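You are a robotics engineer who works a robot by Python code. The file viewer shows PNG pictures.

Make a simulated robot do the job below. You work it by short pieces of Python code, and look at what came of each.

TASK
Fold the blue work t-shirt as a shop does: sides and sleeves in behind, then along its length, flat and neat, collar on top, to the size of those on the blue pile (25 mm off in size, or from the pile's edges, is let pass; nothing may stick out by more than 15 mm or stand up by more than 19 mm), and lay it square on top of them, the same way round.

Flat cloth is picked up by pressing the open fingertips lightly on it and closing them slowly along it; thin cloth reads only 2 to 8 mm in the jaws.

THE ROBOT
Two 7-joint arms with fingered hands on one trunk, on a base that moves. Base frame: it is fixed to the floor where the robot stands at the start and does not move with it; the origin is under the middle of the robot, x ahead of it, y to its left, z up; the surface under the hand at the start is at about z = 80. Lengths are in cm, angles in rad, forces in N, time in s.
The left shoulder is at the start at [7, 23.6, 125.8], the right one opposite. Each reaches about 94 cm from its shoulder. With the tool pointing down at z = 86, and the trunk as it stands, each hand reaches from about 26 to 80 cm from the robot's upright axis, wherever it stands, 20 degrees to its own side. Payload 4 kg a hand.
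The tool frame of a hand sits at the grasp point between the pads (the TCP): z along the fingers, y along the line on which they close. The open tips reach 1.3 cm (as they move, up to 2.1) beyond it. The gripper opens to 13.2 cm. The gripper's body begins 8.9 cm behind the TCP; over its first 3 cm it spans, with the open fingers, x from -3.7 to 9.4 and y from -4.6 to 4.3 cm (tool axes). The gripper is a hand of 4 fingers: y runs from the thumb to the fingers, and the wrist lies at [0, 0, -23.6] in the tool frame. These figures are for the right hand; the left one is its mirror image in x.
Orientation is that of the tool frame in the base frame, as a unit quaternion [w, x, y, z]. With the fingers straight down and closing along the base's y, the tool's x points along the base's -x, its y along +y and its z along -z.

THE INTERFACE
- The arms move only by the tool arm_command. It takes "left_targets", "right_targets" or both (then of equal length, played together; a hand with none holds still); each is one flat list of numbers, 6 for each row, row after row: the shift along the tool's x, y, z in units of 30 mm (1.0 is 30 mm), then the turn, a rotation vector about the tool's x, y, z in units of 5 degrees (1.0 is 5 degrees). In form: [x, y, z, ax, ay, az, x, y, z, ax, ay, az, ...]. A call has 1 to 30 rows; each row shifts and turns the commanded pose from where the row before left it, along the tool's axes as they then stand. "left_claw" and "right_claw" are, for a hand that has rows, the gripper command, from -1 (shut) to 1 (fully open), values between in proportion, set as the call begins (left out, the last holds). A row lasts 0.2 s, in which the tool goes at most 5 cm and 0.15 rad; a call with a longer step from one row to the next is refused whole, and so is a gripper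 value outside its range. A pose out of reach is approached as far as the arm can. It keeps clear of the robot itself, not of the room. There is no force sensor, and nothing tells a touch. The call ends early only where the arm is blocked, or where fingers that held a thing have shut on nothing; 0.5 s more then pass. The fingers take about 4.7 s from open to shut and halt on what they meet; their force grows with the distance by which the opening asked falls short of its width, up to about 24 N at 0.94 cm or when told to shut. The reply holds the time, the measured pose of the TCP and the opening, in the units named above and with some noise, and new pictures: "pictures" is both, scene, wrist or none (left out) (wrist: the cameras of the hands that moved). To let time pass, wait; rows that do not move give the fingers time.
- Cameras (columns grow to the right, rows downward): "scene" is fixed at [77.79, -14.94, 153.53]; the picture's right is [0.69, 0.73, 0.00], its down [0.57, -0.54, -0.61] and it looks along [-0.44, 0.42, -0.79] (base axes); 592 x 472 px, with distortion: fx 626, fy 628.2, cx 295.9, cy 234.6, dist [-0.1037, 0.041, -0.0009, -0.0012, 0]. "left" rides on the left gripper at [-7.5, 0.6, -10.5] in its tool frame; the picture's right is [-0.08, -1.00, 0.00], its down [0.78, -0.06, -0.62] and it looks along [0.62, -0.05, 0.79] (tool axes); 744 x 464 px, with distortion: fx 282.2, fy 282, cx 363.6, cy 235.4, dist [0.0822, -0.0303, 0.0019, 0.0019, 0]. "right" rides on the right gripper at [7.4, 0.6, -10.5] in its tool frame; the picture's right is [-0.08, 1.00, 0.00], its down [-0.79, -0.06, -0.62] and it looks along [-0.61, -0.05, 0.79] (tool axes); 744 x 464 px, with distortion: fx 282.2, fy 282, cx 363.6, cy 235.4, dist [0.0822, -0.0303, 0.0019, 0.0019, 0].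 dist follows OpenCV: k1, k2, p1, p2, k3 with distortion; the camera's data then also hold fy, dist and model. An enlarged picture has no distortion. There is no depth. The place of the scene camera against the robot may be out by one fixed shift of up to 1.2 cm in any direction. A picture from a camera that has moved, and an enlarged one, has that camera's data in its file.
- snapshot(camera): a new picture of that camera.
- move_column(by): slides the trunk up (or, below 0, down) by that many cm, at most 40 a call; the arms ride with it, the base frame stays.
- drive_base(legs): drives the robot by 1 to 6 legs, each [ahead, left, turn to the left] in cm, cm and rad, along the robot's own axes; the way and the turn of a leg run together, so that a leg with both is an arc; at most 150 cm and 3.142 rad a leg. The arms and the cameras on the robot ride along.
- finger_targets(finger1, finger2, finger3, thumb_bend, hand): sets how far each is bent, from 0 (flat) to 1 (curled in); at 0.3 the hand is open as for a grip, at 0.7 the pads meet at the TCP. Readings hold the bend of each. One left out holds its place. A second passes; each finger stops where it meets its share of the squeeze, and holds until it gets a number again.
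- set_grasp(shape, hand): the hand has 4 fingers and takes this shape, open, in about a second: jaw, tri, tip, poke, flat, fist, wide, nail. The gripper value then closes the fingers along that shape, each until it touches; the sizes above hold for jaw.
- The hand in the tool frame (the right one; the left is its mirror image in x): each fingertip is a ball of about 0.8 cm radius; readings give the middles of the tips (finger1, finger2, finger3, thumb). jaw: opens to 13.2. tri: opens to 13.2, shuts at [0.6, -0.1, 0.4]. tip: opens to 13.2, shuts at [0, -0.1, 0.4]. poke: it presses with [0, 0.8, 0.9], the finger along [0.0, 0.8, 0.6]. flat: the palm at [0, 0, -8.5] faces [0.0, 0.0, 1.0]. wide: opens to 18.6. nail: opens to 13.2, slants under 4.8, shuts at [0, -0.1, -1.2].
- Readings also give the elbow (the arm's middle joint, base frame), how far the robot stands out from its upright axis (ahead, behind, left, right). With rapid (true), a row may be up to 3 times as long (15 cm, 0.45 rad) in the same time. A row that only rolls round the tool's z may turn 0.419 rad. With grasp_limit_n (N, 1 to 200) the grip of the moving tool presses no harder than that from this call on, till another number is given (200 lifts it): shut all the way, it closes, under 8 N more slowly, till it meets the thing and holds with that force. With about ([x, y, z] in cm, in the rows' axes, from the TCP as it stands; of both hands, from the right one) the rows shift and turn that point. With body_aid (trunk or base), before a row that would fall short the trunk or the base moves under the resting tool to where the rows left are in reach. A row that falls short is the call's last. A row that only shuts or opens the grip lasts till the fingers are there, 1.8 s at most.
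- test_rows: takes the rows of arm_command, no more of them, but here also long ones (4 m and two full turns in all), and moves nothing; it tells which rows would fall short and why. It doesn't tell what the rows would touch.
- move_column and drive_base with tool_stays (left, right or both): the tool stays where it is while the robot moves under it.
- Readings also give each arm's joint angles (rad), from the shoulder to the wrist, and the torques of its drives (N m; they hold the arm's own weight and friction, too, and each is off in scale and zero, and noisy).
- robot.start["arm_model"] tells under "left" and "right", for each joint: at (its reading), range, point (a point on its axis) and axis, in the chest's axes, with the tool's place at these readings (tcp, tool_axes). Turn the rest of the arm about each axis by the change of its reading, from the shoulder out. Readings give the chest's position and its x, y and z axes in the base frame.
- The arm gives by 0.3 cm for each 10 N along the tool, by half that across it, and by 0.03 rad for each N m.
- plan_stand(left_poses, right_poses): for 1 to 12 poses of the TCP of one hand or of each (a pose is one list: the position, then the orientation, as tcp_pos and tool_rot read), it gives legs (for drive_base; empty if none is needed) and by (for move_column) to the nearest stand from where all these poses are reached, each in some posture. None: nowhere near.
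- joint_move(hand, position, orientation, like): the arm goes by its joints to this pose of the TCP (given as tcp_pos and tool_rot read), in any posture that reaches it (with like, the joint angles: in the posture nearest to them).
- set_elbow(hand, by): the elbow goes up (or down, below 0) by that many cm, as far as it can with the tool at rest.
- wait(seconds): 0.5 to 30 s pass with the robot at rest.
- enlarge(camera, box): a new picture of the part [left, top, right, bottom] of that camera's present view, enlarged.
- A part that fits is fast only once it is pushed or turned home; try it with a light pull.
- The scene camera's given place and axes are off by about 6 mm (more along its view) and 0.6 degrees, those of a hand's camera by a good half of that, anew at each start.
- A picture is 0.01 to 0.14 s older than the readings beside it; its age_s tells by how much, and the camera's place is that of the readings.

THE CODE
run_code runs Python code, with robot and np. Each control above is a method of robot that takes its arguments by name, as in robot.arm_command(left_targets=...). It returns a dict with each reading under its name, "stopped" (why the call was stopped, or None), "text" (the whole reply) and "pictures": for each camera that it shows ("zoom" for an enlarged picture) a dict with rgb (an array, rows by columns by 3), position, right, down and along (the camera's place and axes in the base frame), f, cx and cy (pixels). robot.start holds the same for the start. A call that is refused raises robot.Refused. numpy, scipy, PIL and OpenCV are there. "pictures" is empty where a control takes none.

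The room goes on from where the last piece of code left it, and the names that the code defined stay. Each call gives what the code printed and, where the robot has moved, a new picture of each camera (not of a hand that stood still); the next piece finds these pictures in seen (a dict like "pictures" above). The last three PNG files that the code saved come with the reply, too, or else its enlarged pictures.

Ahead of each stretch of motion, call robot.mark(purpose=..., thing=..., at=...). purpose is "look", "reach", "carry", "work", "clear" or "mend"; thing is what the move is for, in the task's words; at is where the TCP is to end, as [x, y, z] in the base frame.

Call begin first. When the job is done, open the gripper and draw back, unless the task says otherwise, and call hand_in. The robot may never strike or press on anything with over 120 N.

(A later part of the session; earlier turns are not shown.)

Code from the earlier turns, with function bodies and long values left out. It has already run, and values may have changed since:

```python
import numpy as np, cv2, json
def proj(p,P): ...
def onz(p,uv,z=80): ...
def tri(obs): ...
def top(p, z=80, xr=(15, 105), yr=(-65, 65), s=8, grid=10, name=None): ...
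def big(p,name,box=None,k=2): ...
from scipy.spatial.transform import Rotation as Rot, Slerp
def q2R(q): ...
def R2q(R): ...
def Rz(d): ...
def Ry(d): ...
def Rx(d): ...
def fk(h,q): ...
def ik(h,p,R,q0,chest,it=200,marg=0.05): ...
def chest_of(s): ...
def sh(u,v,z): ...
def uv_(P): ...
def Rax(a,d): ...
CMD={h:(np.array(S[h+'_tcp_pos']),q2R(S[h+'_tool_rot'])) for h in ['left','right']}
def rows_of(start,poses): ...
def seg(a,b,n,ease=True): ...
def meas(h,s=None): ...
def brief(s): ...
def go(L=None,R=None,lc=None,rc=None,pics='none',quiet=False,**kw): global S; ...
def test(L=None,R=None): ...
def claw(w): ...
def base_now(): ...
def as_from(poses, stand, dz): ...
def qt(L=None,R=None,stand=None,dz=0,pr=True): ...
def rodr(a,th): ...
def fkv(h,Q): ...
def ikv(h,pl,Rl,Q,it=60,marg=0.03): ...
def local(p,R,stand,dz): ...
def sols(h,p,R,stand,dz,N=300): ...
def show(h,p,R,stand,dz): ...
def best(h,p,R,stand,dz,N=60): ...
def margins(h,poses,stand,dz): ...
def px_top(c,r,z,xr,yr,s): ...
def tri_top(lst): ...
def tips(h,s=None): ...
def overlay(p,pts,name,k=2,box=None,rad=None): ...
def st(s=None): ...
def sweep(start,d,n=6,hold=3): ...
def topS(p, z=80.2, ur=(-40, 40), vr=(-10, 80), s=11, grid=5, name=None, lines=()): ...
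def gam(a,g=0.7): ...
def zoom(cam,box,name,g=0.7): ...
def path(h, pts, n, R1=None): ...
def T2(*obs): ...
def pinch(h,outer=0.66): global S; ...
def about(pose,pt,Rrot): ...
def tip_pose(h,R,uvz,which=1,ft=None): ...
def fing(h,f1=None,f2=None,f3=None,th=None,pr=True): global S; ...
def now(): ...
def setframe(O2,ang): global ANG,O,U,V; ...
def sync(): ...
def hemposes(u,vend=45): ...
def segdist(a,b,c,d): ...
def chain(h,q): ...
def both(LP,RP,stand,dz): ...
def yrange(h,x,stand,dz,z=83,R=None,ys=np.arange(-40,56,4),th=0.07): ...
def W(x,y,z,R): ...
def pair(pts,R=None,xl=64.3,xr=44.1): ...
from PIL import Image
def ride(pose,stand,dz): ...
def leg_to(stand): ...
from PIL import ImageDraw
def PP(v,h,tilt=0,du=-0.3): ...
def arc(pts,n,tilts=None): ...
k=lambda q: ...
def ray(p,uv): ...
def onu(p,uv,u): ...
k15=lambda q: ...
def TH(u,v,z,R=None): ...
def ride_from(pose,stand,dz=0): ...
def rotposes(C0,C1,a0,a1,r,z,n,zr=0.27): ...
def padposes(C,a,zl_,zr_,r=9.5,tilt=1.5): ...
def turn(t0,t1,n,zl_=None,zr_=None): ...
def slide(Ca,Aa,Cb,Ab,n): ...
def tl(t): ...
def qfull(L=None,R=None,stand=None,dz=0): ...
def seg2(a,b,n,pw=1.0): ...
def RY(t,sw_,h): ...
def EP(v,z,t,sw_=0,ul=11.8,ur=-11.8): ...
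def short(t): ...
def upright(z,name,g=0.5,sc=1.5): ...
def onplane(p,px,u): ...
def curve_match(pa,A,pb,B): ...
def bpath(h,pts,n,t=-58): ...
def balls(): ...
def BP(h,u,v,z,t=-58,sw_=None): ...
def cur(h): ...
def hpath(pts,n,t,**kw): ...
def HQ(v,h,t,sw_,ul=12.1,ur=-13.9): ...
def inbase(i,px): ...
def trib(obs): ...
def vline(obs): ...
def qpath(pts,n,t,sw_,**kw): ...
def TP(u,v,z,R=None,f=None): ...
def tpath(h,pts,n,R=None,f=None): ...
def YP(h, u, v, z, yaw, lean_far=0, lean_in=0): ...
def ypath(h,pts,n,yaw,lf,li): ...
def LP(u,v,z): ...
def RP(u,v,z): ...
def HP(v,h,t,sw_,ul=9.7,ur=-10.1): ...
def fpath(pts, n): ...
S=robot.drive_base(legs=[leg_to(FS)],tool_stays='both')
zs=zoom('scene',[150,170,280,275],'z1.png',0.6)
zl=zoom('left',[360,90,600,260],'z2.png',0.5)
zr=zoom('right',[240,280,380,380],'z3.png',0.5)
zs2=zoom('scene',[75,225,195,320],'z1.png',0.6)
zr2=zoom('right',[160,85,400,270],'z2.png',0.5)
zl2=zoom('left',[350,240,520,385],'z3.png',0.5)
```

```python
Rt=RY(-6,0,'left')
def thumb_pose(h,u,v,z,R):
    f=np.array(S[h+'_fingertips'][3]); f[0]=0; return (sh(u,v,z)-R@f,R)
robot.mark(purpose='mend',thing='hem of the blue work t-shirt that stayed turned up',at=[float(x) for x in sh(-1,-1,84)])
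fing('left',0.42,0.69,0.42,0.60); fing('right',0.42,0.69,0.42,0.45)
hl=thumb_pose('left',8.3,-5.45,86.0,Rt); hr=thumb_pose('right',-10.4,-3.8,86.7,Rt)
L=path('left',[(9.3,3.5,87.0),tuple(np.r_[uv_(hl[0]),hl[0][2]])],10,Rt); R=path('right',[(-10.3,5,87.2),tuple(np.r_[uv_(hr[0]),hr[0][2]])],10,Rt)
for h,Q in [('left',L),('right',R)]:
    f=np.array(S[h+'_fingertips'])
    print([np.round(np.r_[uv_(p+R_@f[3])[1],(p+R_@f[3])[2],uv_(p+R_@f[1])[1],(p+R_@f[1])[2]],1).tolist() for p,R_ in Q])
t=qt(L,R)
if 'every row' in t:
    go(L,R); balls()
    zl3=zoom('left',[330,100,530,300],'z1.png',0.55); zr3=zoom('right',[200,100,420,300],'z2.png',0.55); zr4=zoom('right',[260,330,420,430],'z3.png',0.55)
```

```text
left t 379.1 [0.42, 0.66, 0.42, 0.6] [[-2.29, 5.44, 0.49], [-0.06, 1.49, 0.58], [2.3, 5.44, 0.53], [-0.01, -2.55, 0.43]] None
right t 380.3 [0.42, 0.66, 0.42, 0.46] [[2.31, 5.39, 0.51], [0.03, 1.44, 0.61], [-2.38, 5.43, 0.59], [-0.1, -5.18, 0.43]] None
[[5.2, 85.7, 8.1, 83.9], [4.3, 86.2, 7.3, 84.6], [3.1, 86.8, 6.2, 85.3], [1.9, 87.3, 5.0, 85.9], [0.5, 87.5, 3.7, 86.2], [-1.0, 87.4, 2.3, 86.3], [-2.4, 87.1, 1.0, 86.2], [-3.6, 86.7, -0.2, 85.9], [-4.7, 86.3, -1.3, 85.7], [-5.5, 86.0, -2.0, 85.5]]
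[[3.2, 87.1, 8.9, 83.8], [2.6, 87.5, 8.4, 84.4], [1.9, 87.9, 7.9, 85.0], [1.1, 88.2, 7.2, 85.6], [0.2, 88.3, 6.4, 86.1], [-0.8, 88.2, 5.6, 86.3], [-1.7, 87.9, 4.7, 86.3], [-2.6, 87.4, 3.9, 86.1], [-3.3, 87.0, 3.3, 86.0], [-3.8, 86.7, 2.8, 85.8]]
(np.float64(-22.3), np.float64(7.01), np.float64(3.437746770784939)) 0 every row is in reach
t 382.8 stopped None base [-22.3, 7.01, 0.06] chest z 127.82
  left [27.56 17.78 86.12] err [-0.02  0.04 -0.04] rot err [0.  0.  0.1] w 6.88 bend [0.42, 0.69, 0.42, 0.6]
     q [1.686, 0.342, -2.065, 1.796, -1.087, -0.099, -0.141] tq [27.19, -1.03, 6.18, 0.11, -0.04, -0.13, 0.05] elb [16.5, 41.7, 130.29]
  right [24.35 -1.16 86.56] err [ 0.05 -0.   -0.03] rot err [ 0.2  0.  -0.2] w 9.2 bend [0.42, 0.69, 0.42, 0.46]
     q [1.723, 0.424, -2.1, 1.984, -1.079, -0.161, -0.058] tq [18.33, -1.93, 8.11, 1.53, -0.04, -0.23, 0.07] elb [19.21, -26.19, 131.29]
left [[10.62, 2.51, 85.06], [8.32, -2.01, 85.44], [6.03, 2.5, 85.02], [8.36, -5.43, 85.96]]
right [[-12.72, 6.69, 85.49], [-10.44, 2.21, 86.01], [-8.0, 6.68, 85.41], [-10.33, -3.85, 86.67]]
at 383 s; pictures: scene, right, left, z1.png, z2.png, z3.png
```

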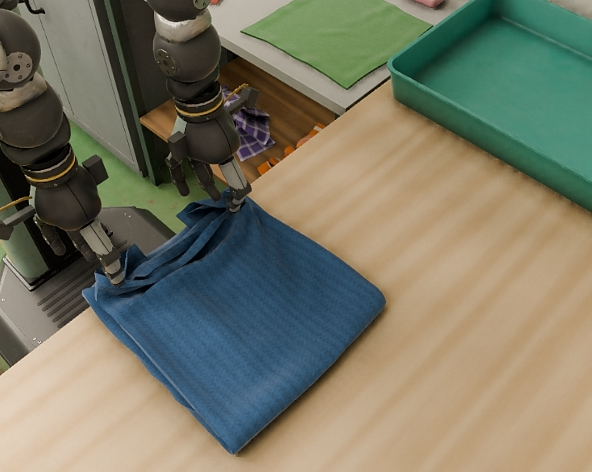

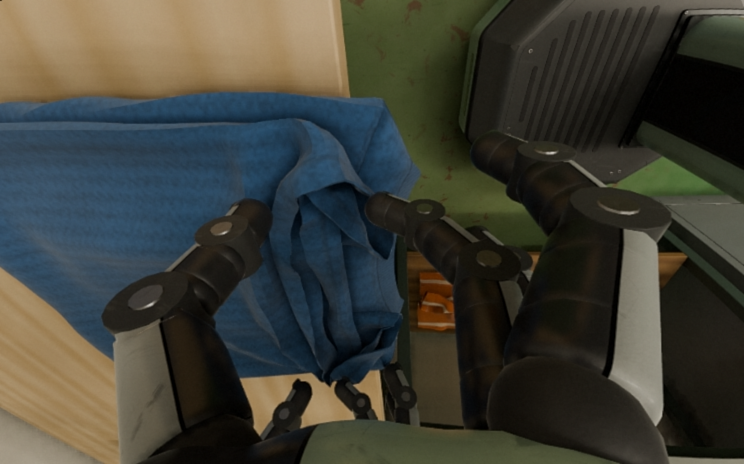

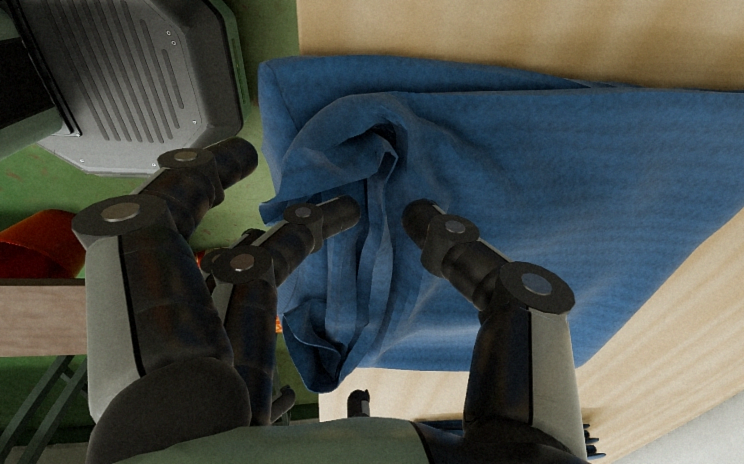

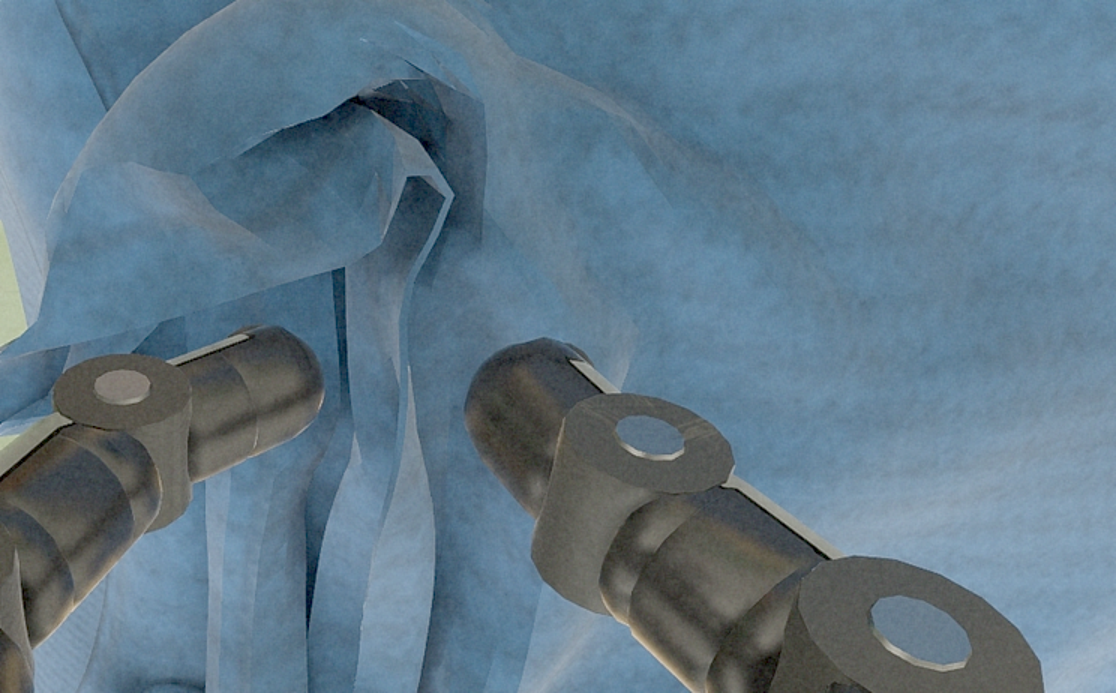

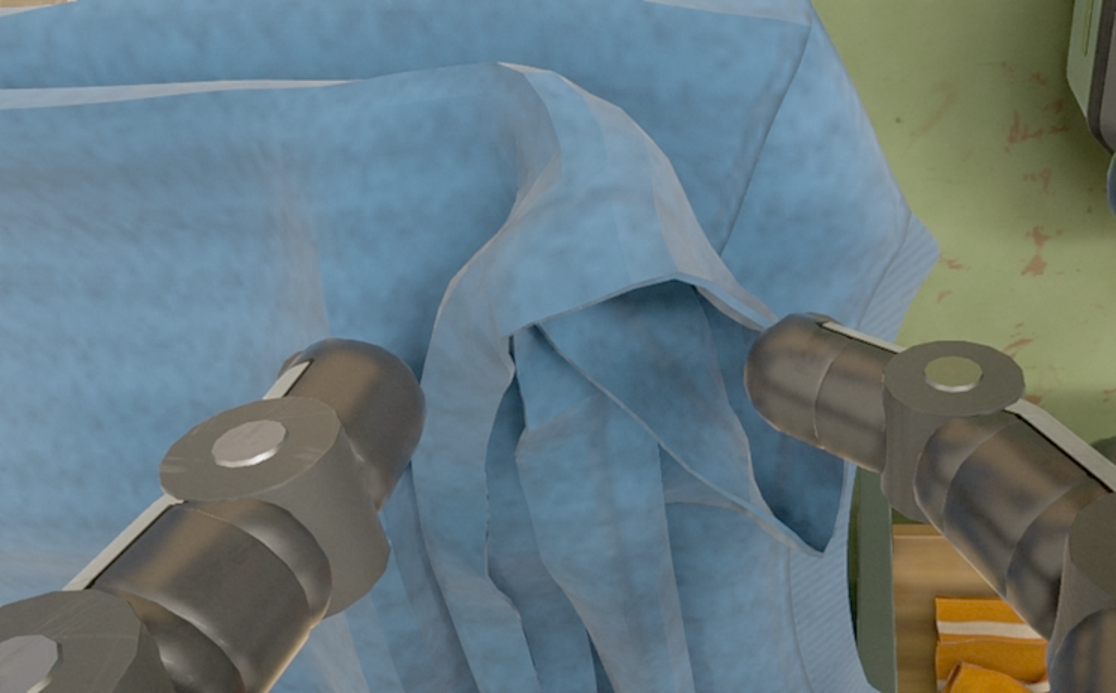

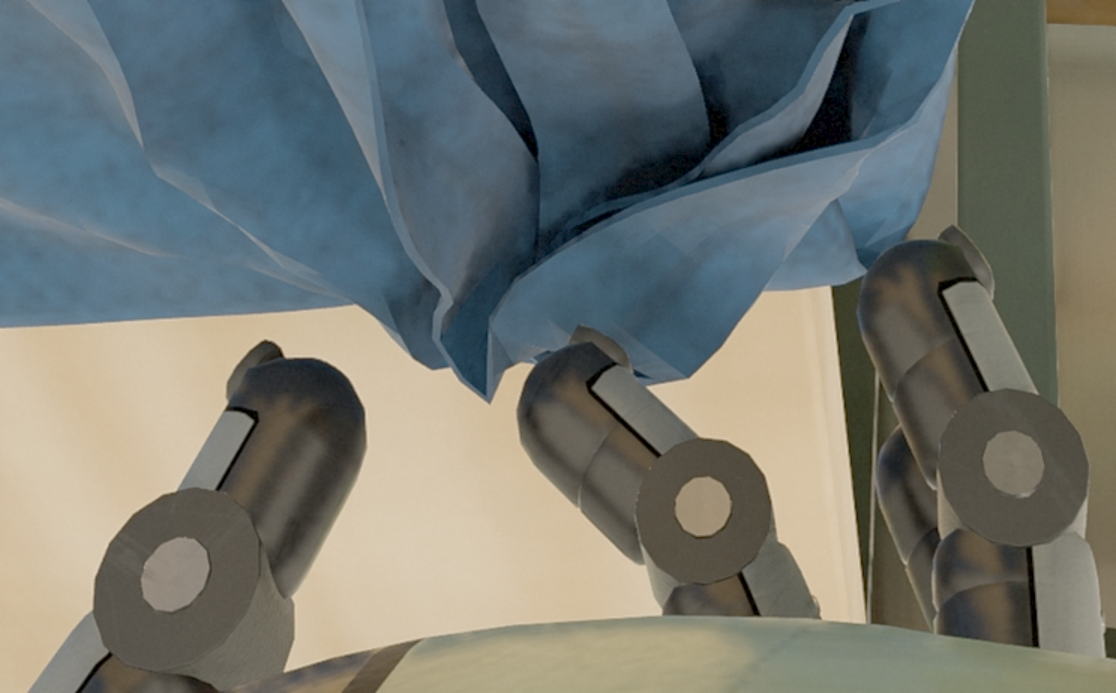

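```python
print('L corner a',T2((zl,(745,213)),(zl3,(407,176))), T2((zl3,(407,176)),(zr4,(490,402))))
print('L corner b',T2((zl,(808,235)),(zl3,(452,195))), T2((zl3,(452,195)),(zr4,(437,340))))
print('L flap pt',T2((zl,(735,265)),(zl3,(382,245))))
print('L hem'); curve_match(zl3,[(440,225),(415,270),(403,320),(405,400),(395,480),(372,570)],zl,[(808,235),(790,315),(740,365),(715,430),(690,530),(660,600)])
print('L hem r'); curve_match(zl3,[(440,225),(415,270),(403,320),(405,400),(395,480),(372,570)],zr4,[(437,340),(447,298),(412,260),(385,190),(375,100),(362,0)])
print('L ridge'); curve_match(zl3,[(480,100),(486,170),(482,240),(520,210),(570,270),(625,340)],zs,[(650,190),(665,215),(640,245),(612,290),(590,350),(550,420),(500,490),(440,540)])
print('R corner',T2((zr2,(243,337)),(zr3,(512,335))),T2((zr2,(355,312)),(zr3,(678,277))))
print('R flapedge cross',T2((zr2,(585,310)),(zr3,(725,250))), 'R sh corner',T2((zr2,(632,52)),(zr3,(812,0))))
print('R flap edge'); curve_match(zr2,[(598,100),(594,170),(590,240),(585,305)],zr3,[(808,25),(775,110),(745,190),(725,250)])
def mark_pts(z,name,pts,out):
    I=Image.open(name).convert('RGB'); d=ImageDraw.Draw(I)
    for q in pts:
        X=sh(*q); a=proj(z,X)*1.5+0.25; r=0.8*z['f']*1.5/((X-z['position'])@z['along']); d.ellipse([a[0]-r,a[1]-r,a[0]+r,a[1]+r],outline=(255,0,0))
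    I.save(out)
mark_pts(zl3,'z1.png',[(8.36,-5.43,85.96),(8.32,-2.01,85.44),(8.3,-5.45,83.3),(9.8,-5.5,83.3),(9.8,-2.1,82.8)],'m1.png')
mark_pts(zr3,'z2.png',[(-10.33,-3.85,86.67),(-10.44,2.21,86.01),(-10.4,-3.8,83.6),(-10.4,2.2,83.0)],'m2.png')
```

```text
L corner a (array([11.18, -4.02, 82.99]), array([0.64, 0.64])) (array([11.04, -3.8 , 84.45]), array([0.1, 0.1]))
L corner b (array([11.16, -4.5 , 83.8 ]), array([0.55, 0.55])) (array([10.55, -4.6 , 83.85]), array([0.12, 0.12]))
L flap pt (array([10.45, -3.69, 83.45]), array([0.74, 0.74]))
L hem
    (440, 225) [10.15 -4.38 83.84] [0.01 0.01] 41
    (415, 270) [ 9.39 -4.14 83.72] [0. 0.] 65
    (403, 320) [ 8.63 -4.05 83.83] [0. 0.] 85
    (405, 400) [ 7.3  -4.23 83.96] [0.01 0.01] 107
    (395, 480) [ 5.85 -4.22 84.14] [0.01 0.01] 133
    (372, 570) [ 4.8  -3.96 84.54] [0.43 0.43] 149
L hem r
    (440, 225) [10.   -4.5  83.56] [0.05 0.05] 27
    (415, 270) [ 9.4  -4.26 83.81] [0.13 0.13] 28
    (403, 320) [ 8.75 -4.1  84.1 ] [0.11 0.11] 29
    (405, 400) [ 7.93 -4.   84.9 ] [0. 0.] 9
    (395, 480) [ 6.43 -4.04 84.86] [0. 0.] 54
    (372, 570) [ 5.09 -3.74 85.45] [0. 0.] 59
L ridge
    (480, 100) [11.76 -4.67 83.63] [0.05 0.05] 29
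    (486, 170) [10.93 -4.9  83.79] [0. 0.] 51
    (482, 240) [ 9.73 -5.14 83.4 ] [0. 0.] 86
    (520, 210) [10.62 -5.29 84.36] [0. 0.] 51
    (570, 270) [10.2  -5.83 85.2 ] [0. 0.] 50
    (625, 340) [ 9.67 -6.42 86.06] [0. 0.] 52
R corner (array([-11.08,  -1.93,  85.29]), array([0.02, 0.02])) (array([-11.69,   0.43,  84.87]), array([0.03, 0.03]))
R flapedge cross (array([-9.95,  0.45, 80.71]), array([0.05, 0.05])) R sh corner (array([-13.98,   2.11,  80.1 ]), array([0.05, 0.05]))
R flap edge
    (598, 100) [-13.56   1.98  80.88] [0. 0.] 5
    (594, 170) [-12.47   1.49  80.79] [0. 0.] 29
    (590, 240) [-11.24   0.95  80.7 ] [0.01 0.01] 56
    (585, 305) [-9.99  0.44 80.68] [0. 0.] 89
at 383 s; pictures: m1.png, m2.png
```

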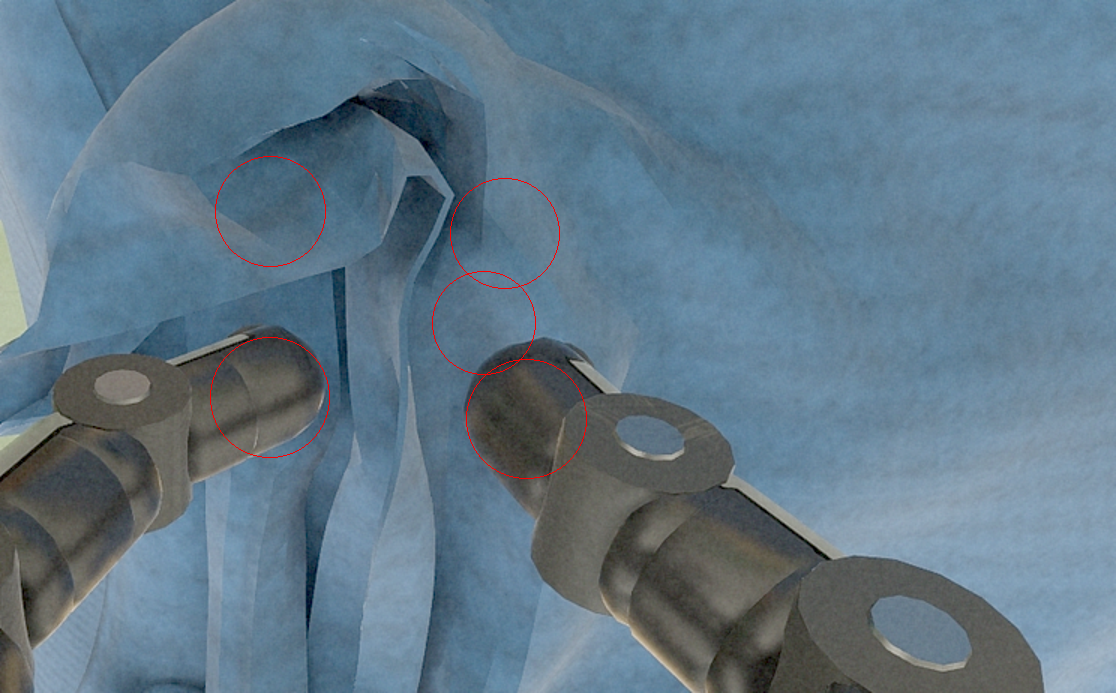

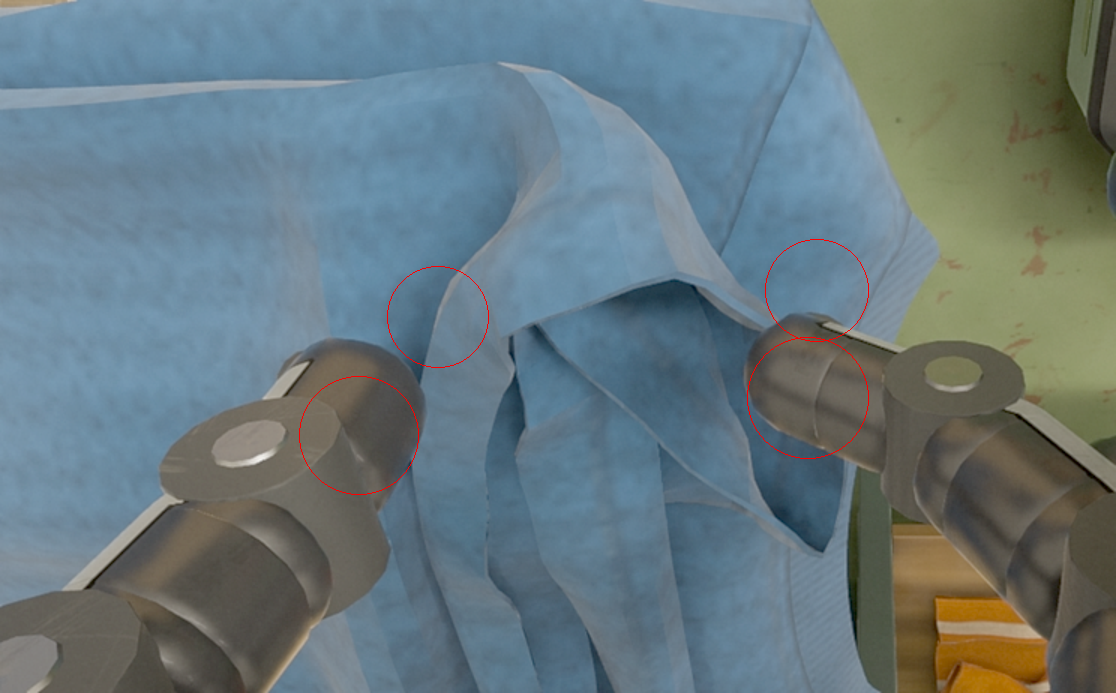

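```python
gl=thumb_pose('left',8.7,-5.35,83.3,Rt); gr=thumb_pose('right',-10.5,-3.9,83.85,Rt)
L=seg(CMD['left'],gl,5); R=seg(CMD['right'],gr,5)
t=qt(L,R)
if 'every row' in t:
    go(L,R,quiet=True); balls(); st()
    zl3=zoom('left',[310,100,510,300],'z1.png',0.55); zr3=zoom('right',[200,100,420,300],'z2.png',0.55); zr4=zoom('right',[240,310,420,430],'z3.png',0.55)
```

```text
(np.float64(-22.3), np.float64(7.01), np.float64(3.437746770784939)) 0 every row is in reach
left [[11.1, 2.65, 82.34], [8.8, -1.87, 82.72], [6.51, 2.64, 82.3], [8.83, -5.3, 83.24]]
right [[-12.75, 6.65, 82.6], [-10.47, 2.17, 83.13], [-8.03, 6.63, 82.52], [-10.36, -3.89, 83.8]]
left cmd z 83.46 z 83.40 tips z [82.34 82.72 82.3  83.24] ft [ 5.44  0.49  0.91  0.59  5.44  0.53 -2.55  0.43] w 6.88 tq [27.67, 0.04, 6.32, 0.82, -0.08, -0.06, 0.04]
right cmd z 83.74 z 83.68 tips z [82.6  83.13 82.52 83.8 ] ft [ 5.42  0.5   0.92  0.46  5.43  0.59 -5.18  0.43] w 9.2 tq [19.0, -1.21, 7.91, 1.35, 0.13, -0.1, 0.02]
at 385 s; pictures: scene, right, left, z1.png, z2.png, z3.png
```

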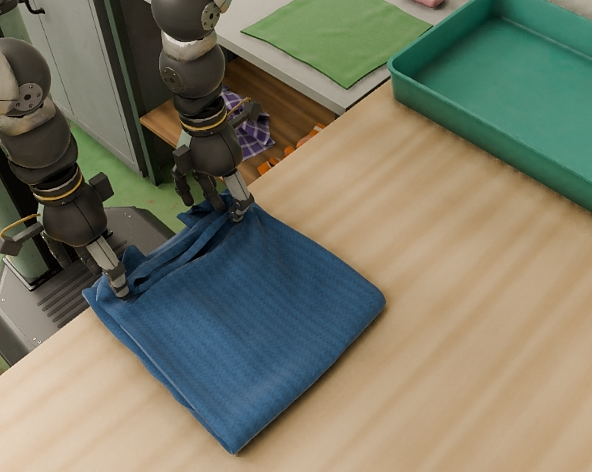

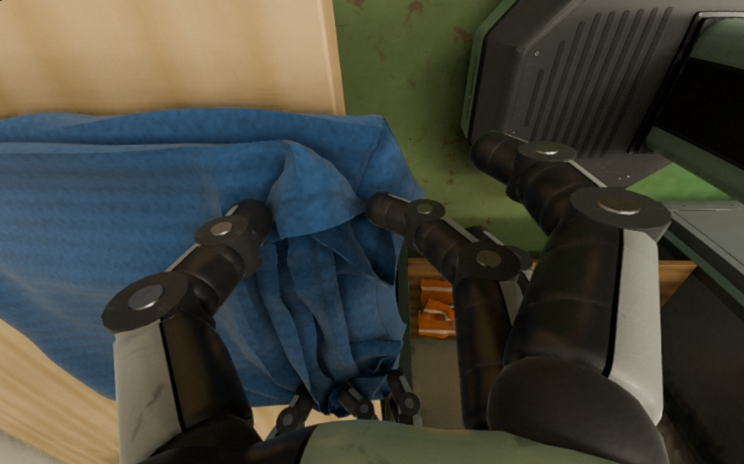

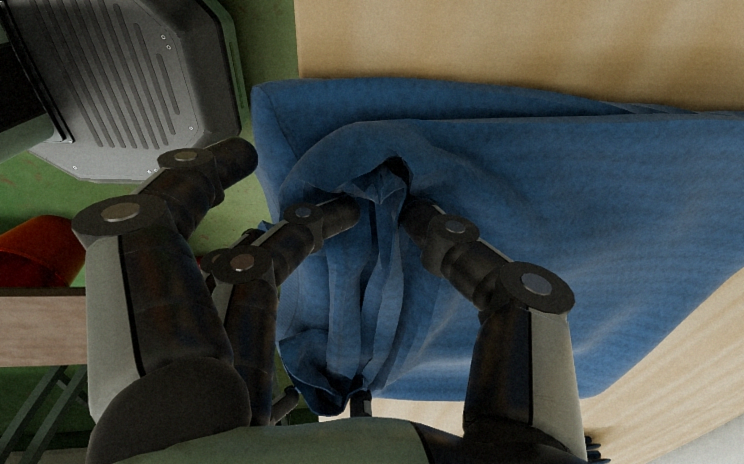

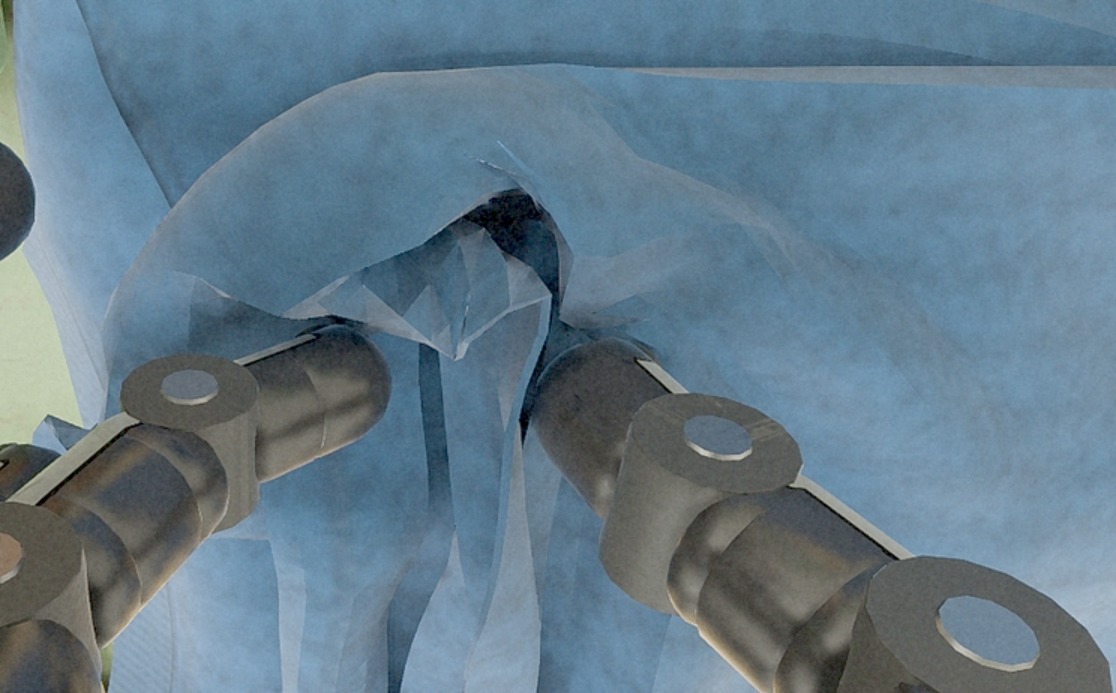

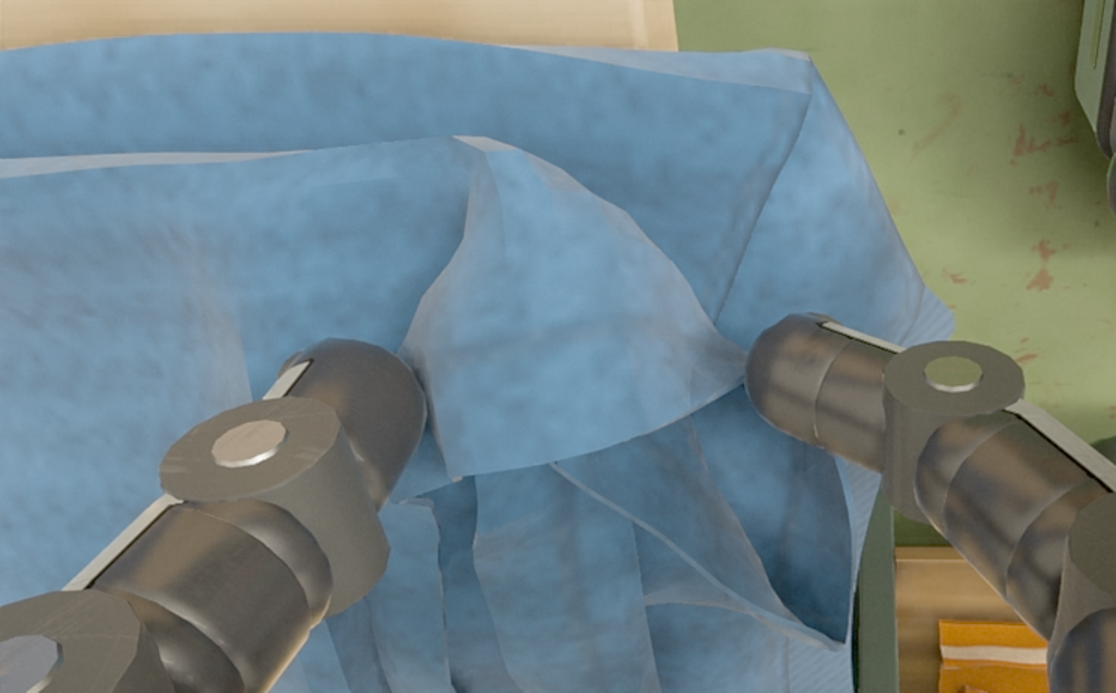

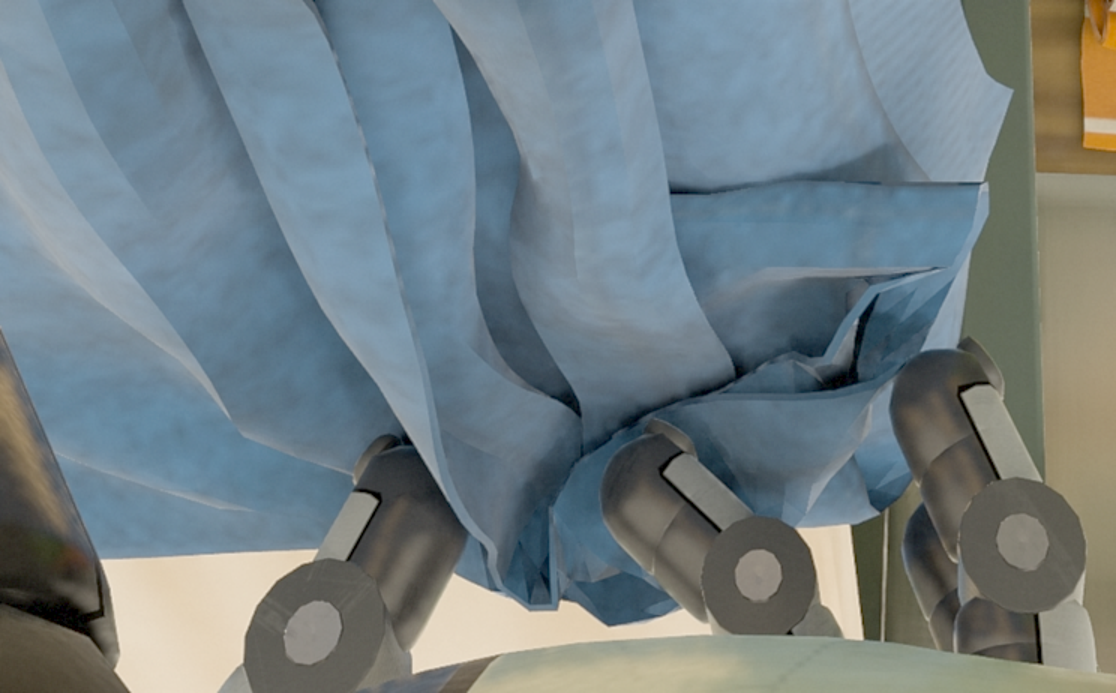

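```python
fing('left',None,0.73,None,0.74); fing('right',None,0.72,None,0.74); balls()
zl3=zoom('left',[290,100,490,300],'z1.png',0.55); zr3=zoom('right',[220,100,440,300],'z2.png',0.55); zr4=zoom('right',[240,310,420,430],'z3.png',0.55)
```

```text
left t 385.4 [0.42, 0.71, 0.42, 0.7] [[-2.29, 5.44, 0.49], [0.01, 0.88, 0.26], [2.3, 5.44, 0.53], [-0.05, -0.81, 0.33]] None
right t 386.7 [0.42, 0.69, 0.42, 0.69] [[2.34, 5.42, 0.5], [0.04, 0.92, 0.46], [-2.38, 5.43, 0.59], [-0.01, -1.03, 0.3]] None
left [[11.1, 2.64, 82.36], [8.77, -1.94, 82.87], [6.51, 2.63, 82.32], [8.87, -3.57, 83.18]]
right [[-12.78, 6.55, 82.59], [-10.5, 2.07, 83.12], [-8.06, 6.53, 82.51], [-10.46, 0.14, 83.48]]
at 387 s; pictures: scene, right, left, z1.png, z2.png, z3.png
```

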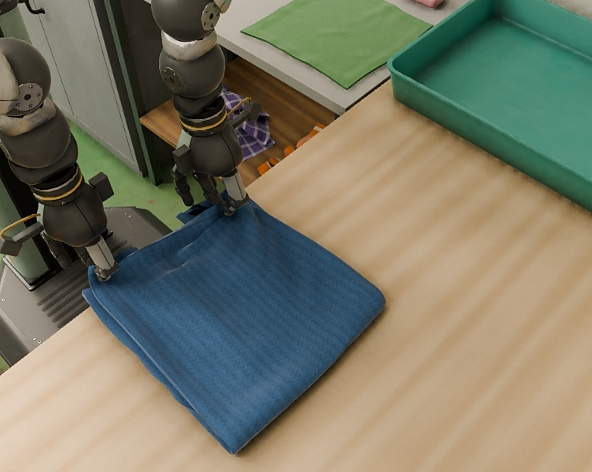

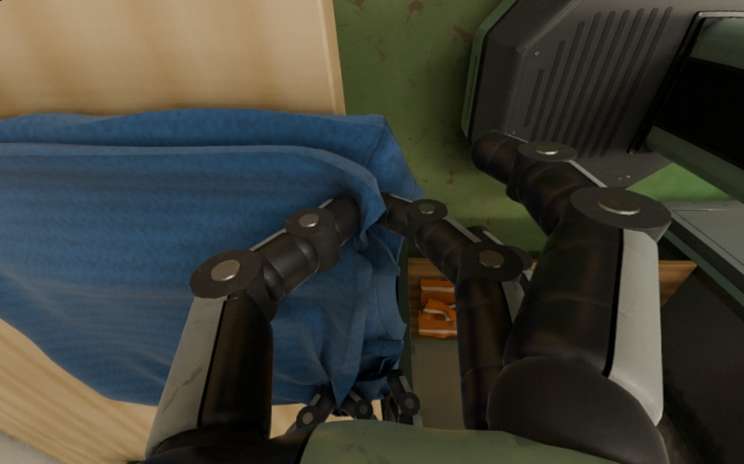

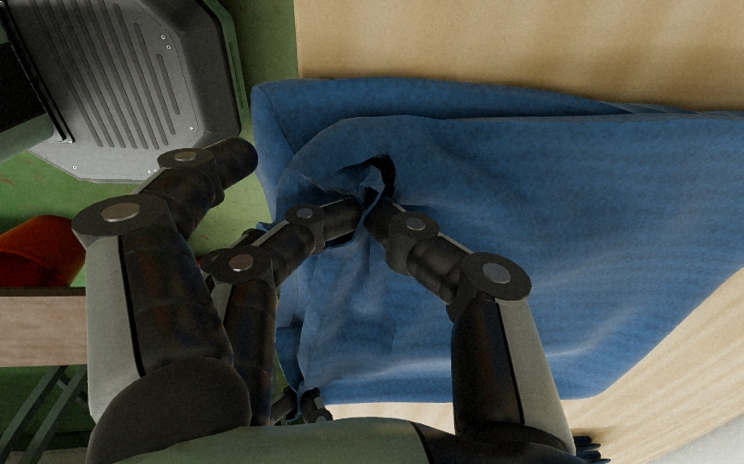

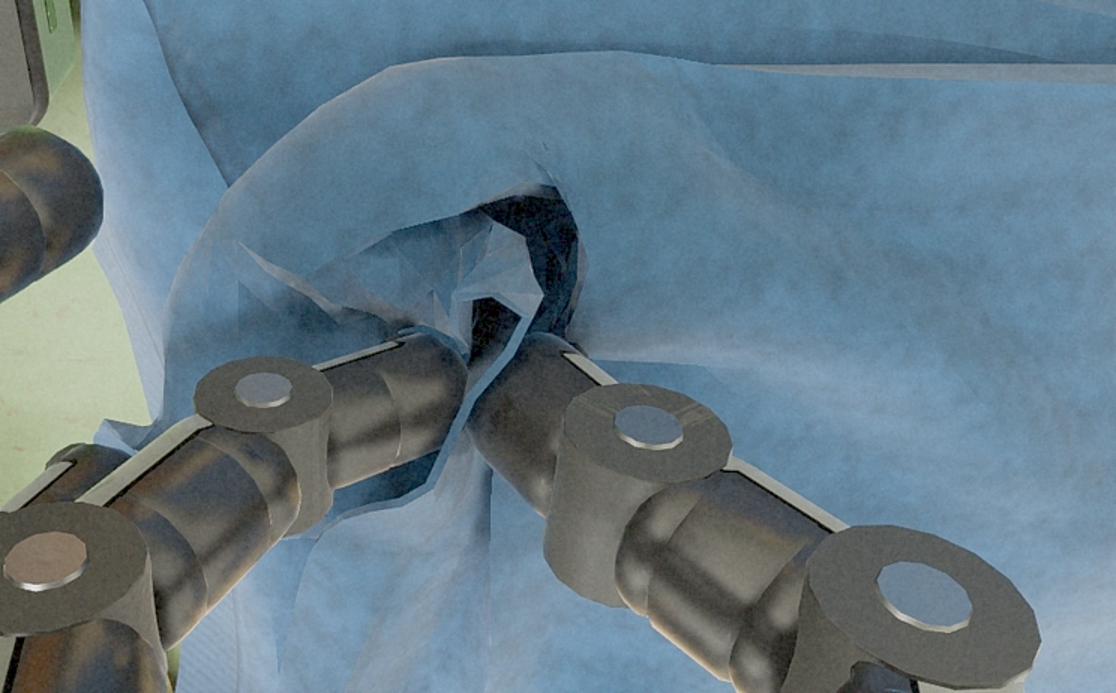

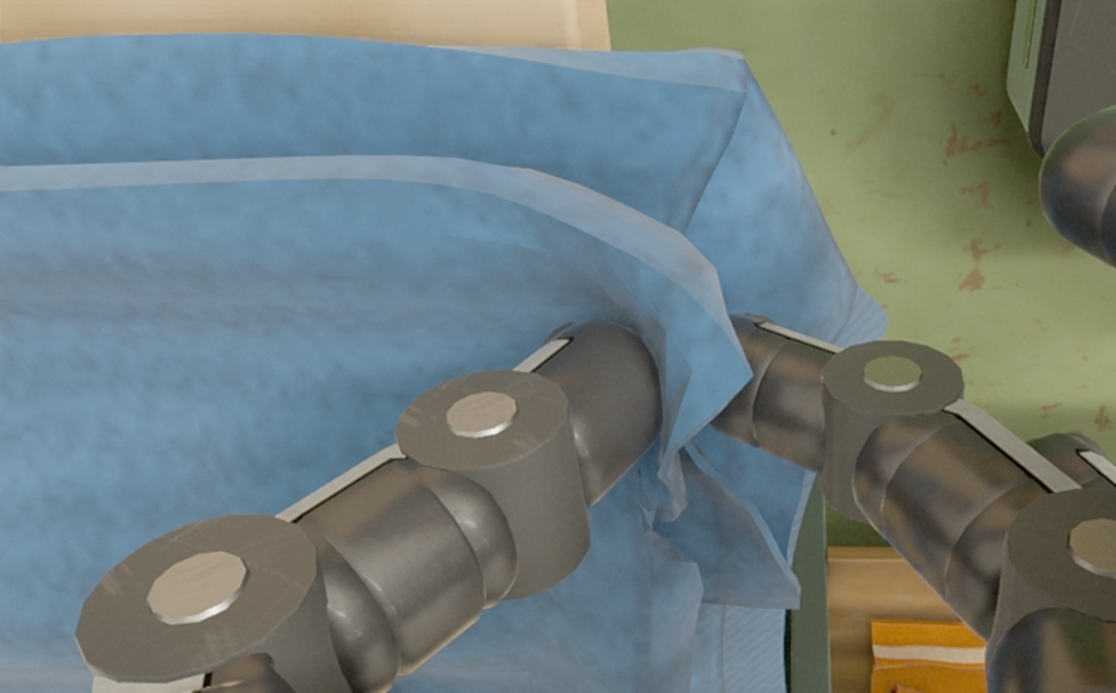

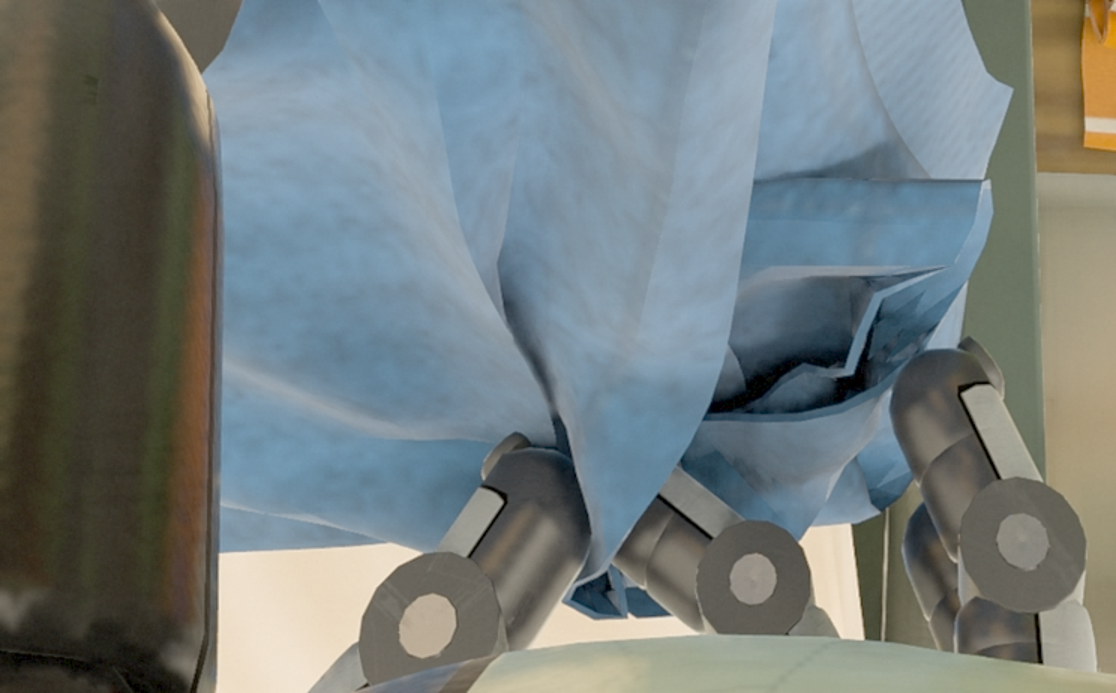

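```python
from scipy.interpolate import CubicSpline
def pin(u,v,z,R): return (sh(u,v,z)-R@np.array([0,0,0.3]),R)
def ppath(h,pts,n):
    f=np.array([0,0,0.3]); R0=CMD[h][1]
    Q=np.array([CMD[h][0]+R0@f]+[sh(*q[:3]) for q in pts]); W=np.array([np.zeros(3)]+[Rot.from_matrix(RY(q[3],q[4],h)@R0.T).as_rotvec() for q in pts])
    d=np.linspace(0,1,len(Q)); cs=CubicSpline(d,np.c_[Q,W],bc_type='natural'); o=[]
    for i in range(1,n+1):
        t=i/n; t=0.5*t+0.5*(3*t*t-2*t**3); x=cs(t); R=Rot.from_rotvec(x[3:]).as_matrix()@R0; o.append((x[:3]-R@f,R))
    return o
L=ppath('left',[(9.4,-0.1,83.5,-22,3),(10.1,2.1,82.4,-44,8)],12); R=ppath('right',[(-11.0,1.4,83.1,-22,3),(-11.6,1.8,82.5,-44,8)],12)
t=qt(L,R)
if 'every row' in t:
    go(L,R); balls()
    p=robot.snapshot(camera='scene')['pictures']['scene']
    topS(p,81.0,(-22,22),(-36,14),18,name='t0.png')
    zs=zoom('scene',[60,150,290,350],'z1.png',0.6)
```

```text
(np.float64(-22.3), np.float64(7.01), np.float64(3.437746770784939)) 0 every row is in reach
t 390.7 stopped None base [-22.3, 7.01, 0.06] chest z 127.93
  left [22.29 19.39 82.64] err [-0.03  0.08  0.03] rot err [-0.2  0.2 -0.1] w 5.09 bend [0.42, 0.7, 0.42, 0.71]
     q [1.583, 0.386, -2.519, 2.215, -0.333, -1.243, -0.36] tq [21.72, -1.3, 3.51, 4.39, 0.56, -0.45, 0.05] elb [15.7, 44.0, 125.81]
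  right [23.76 -2.34 82.61] err [ 0.    0.09 -0.1 ] rot err [ 0.  -0.2  0.1] w 5.09 bend [0.42, 0.69, 0.42, 0.7]
     q [1.545, 0.52, -2.569, 2.227, 0.073, -1.234, -0.815] tq [15.32, -1.99, 5.32, 4.54, 0.92, -0.46, -0.02] elb [17.69, -30.31, 124.49]
left [[12.42, 5.7, 78.29], [10.22, 2.71, 81.71], [7.87, 6.12, 78.73], [10.26, 1.64, 82.97]]
right [[-13.8, 5.31, 78.24], [-11.49, 2.39, 81.52], [-9.11, 5.72, 78.65], [-11.59, 1.19, 83.04]]
at 391 s; pictures: scene, right, left, t0.png, z1.png
```

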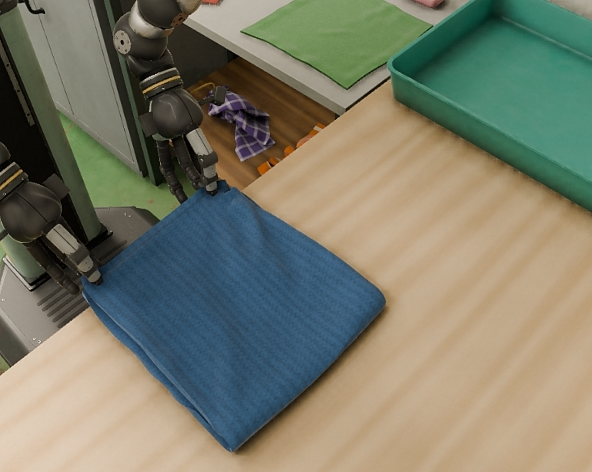

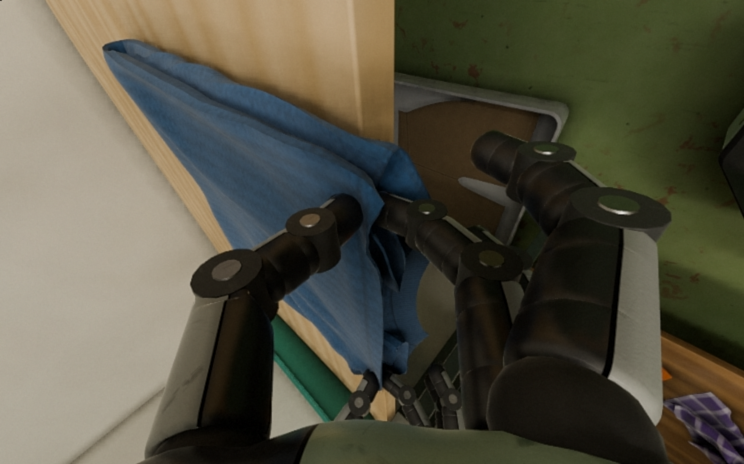

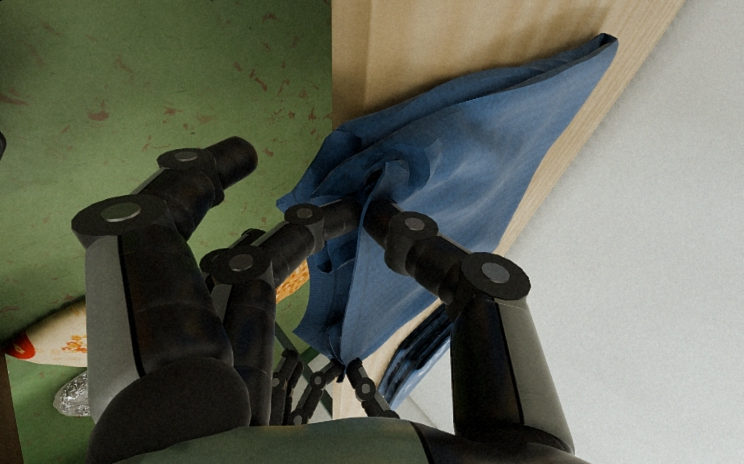

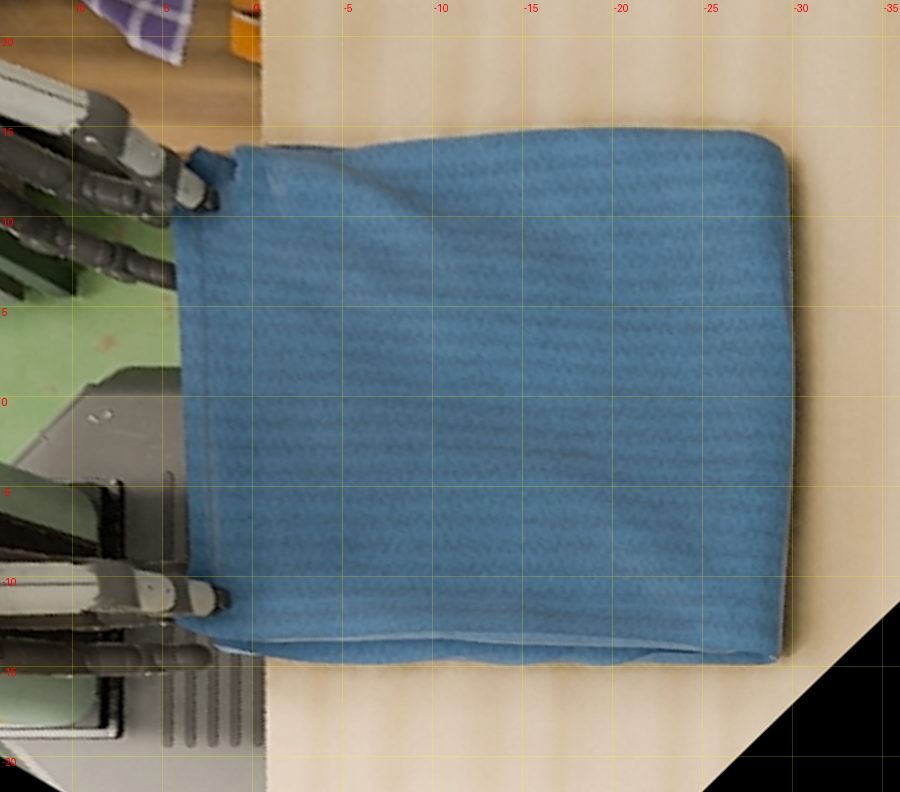

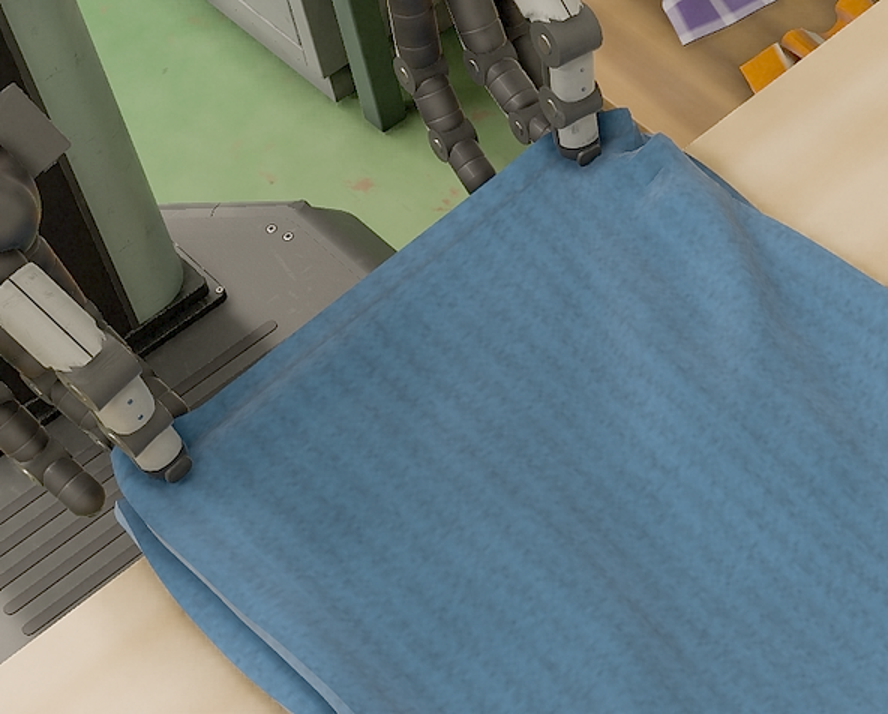

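```python
zl3=zoom('left',[280,100,480,260],'z1.png',0.5); zl4=zoom('left',[270,230,440,400],'z2.png',0.45); zr4=zoom('right',[320,180,460,410],'z3.png',0.45)
```

```text
at 391 s; pictures: z1.png, z2.png, z3.png
```

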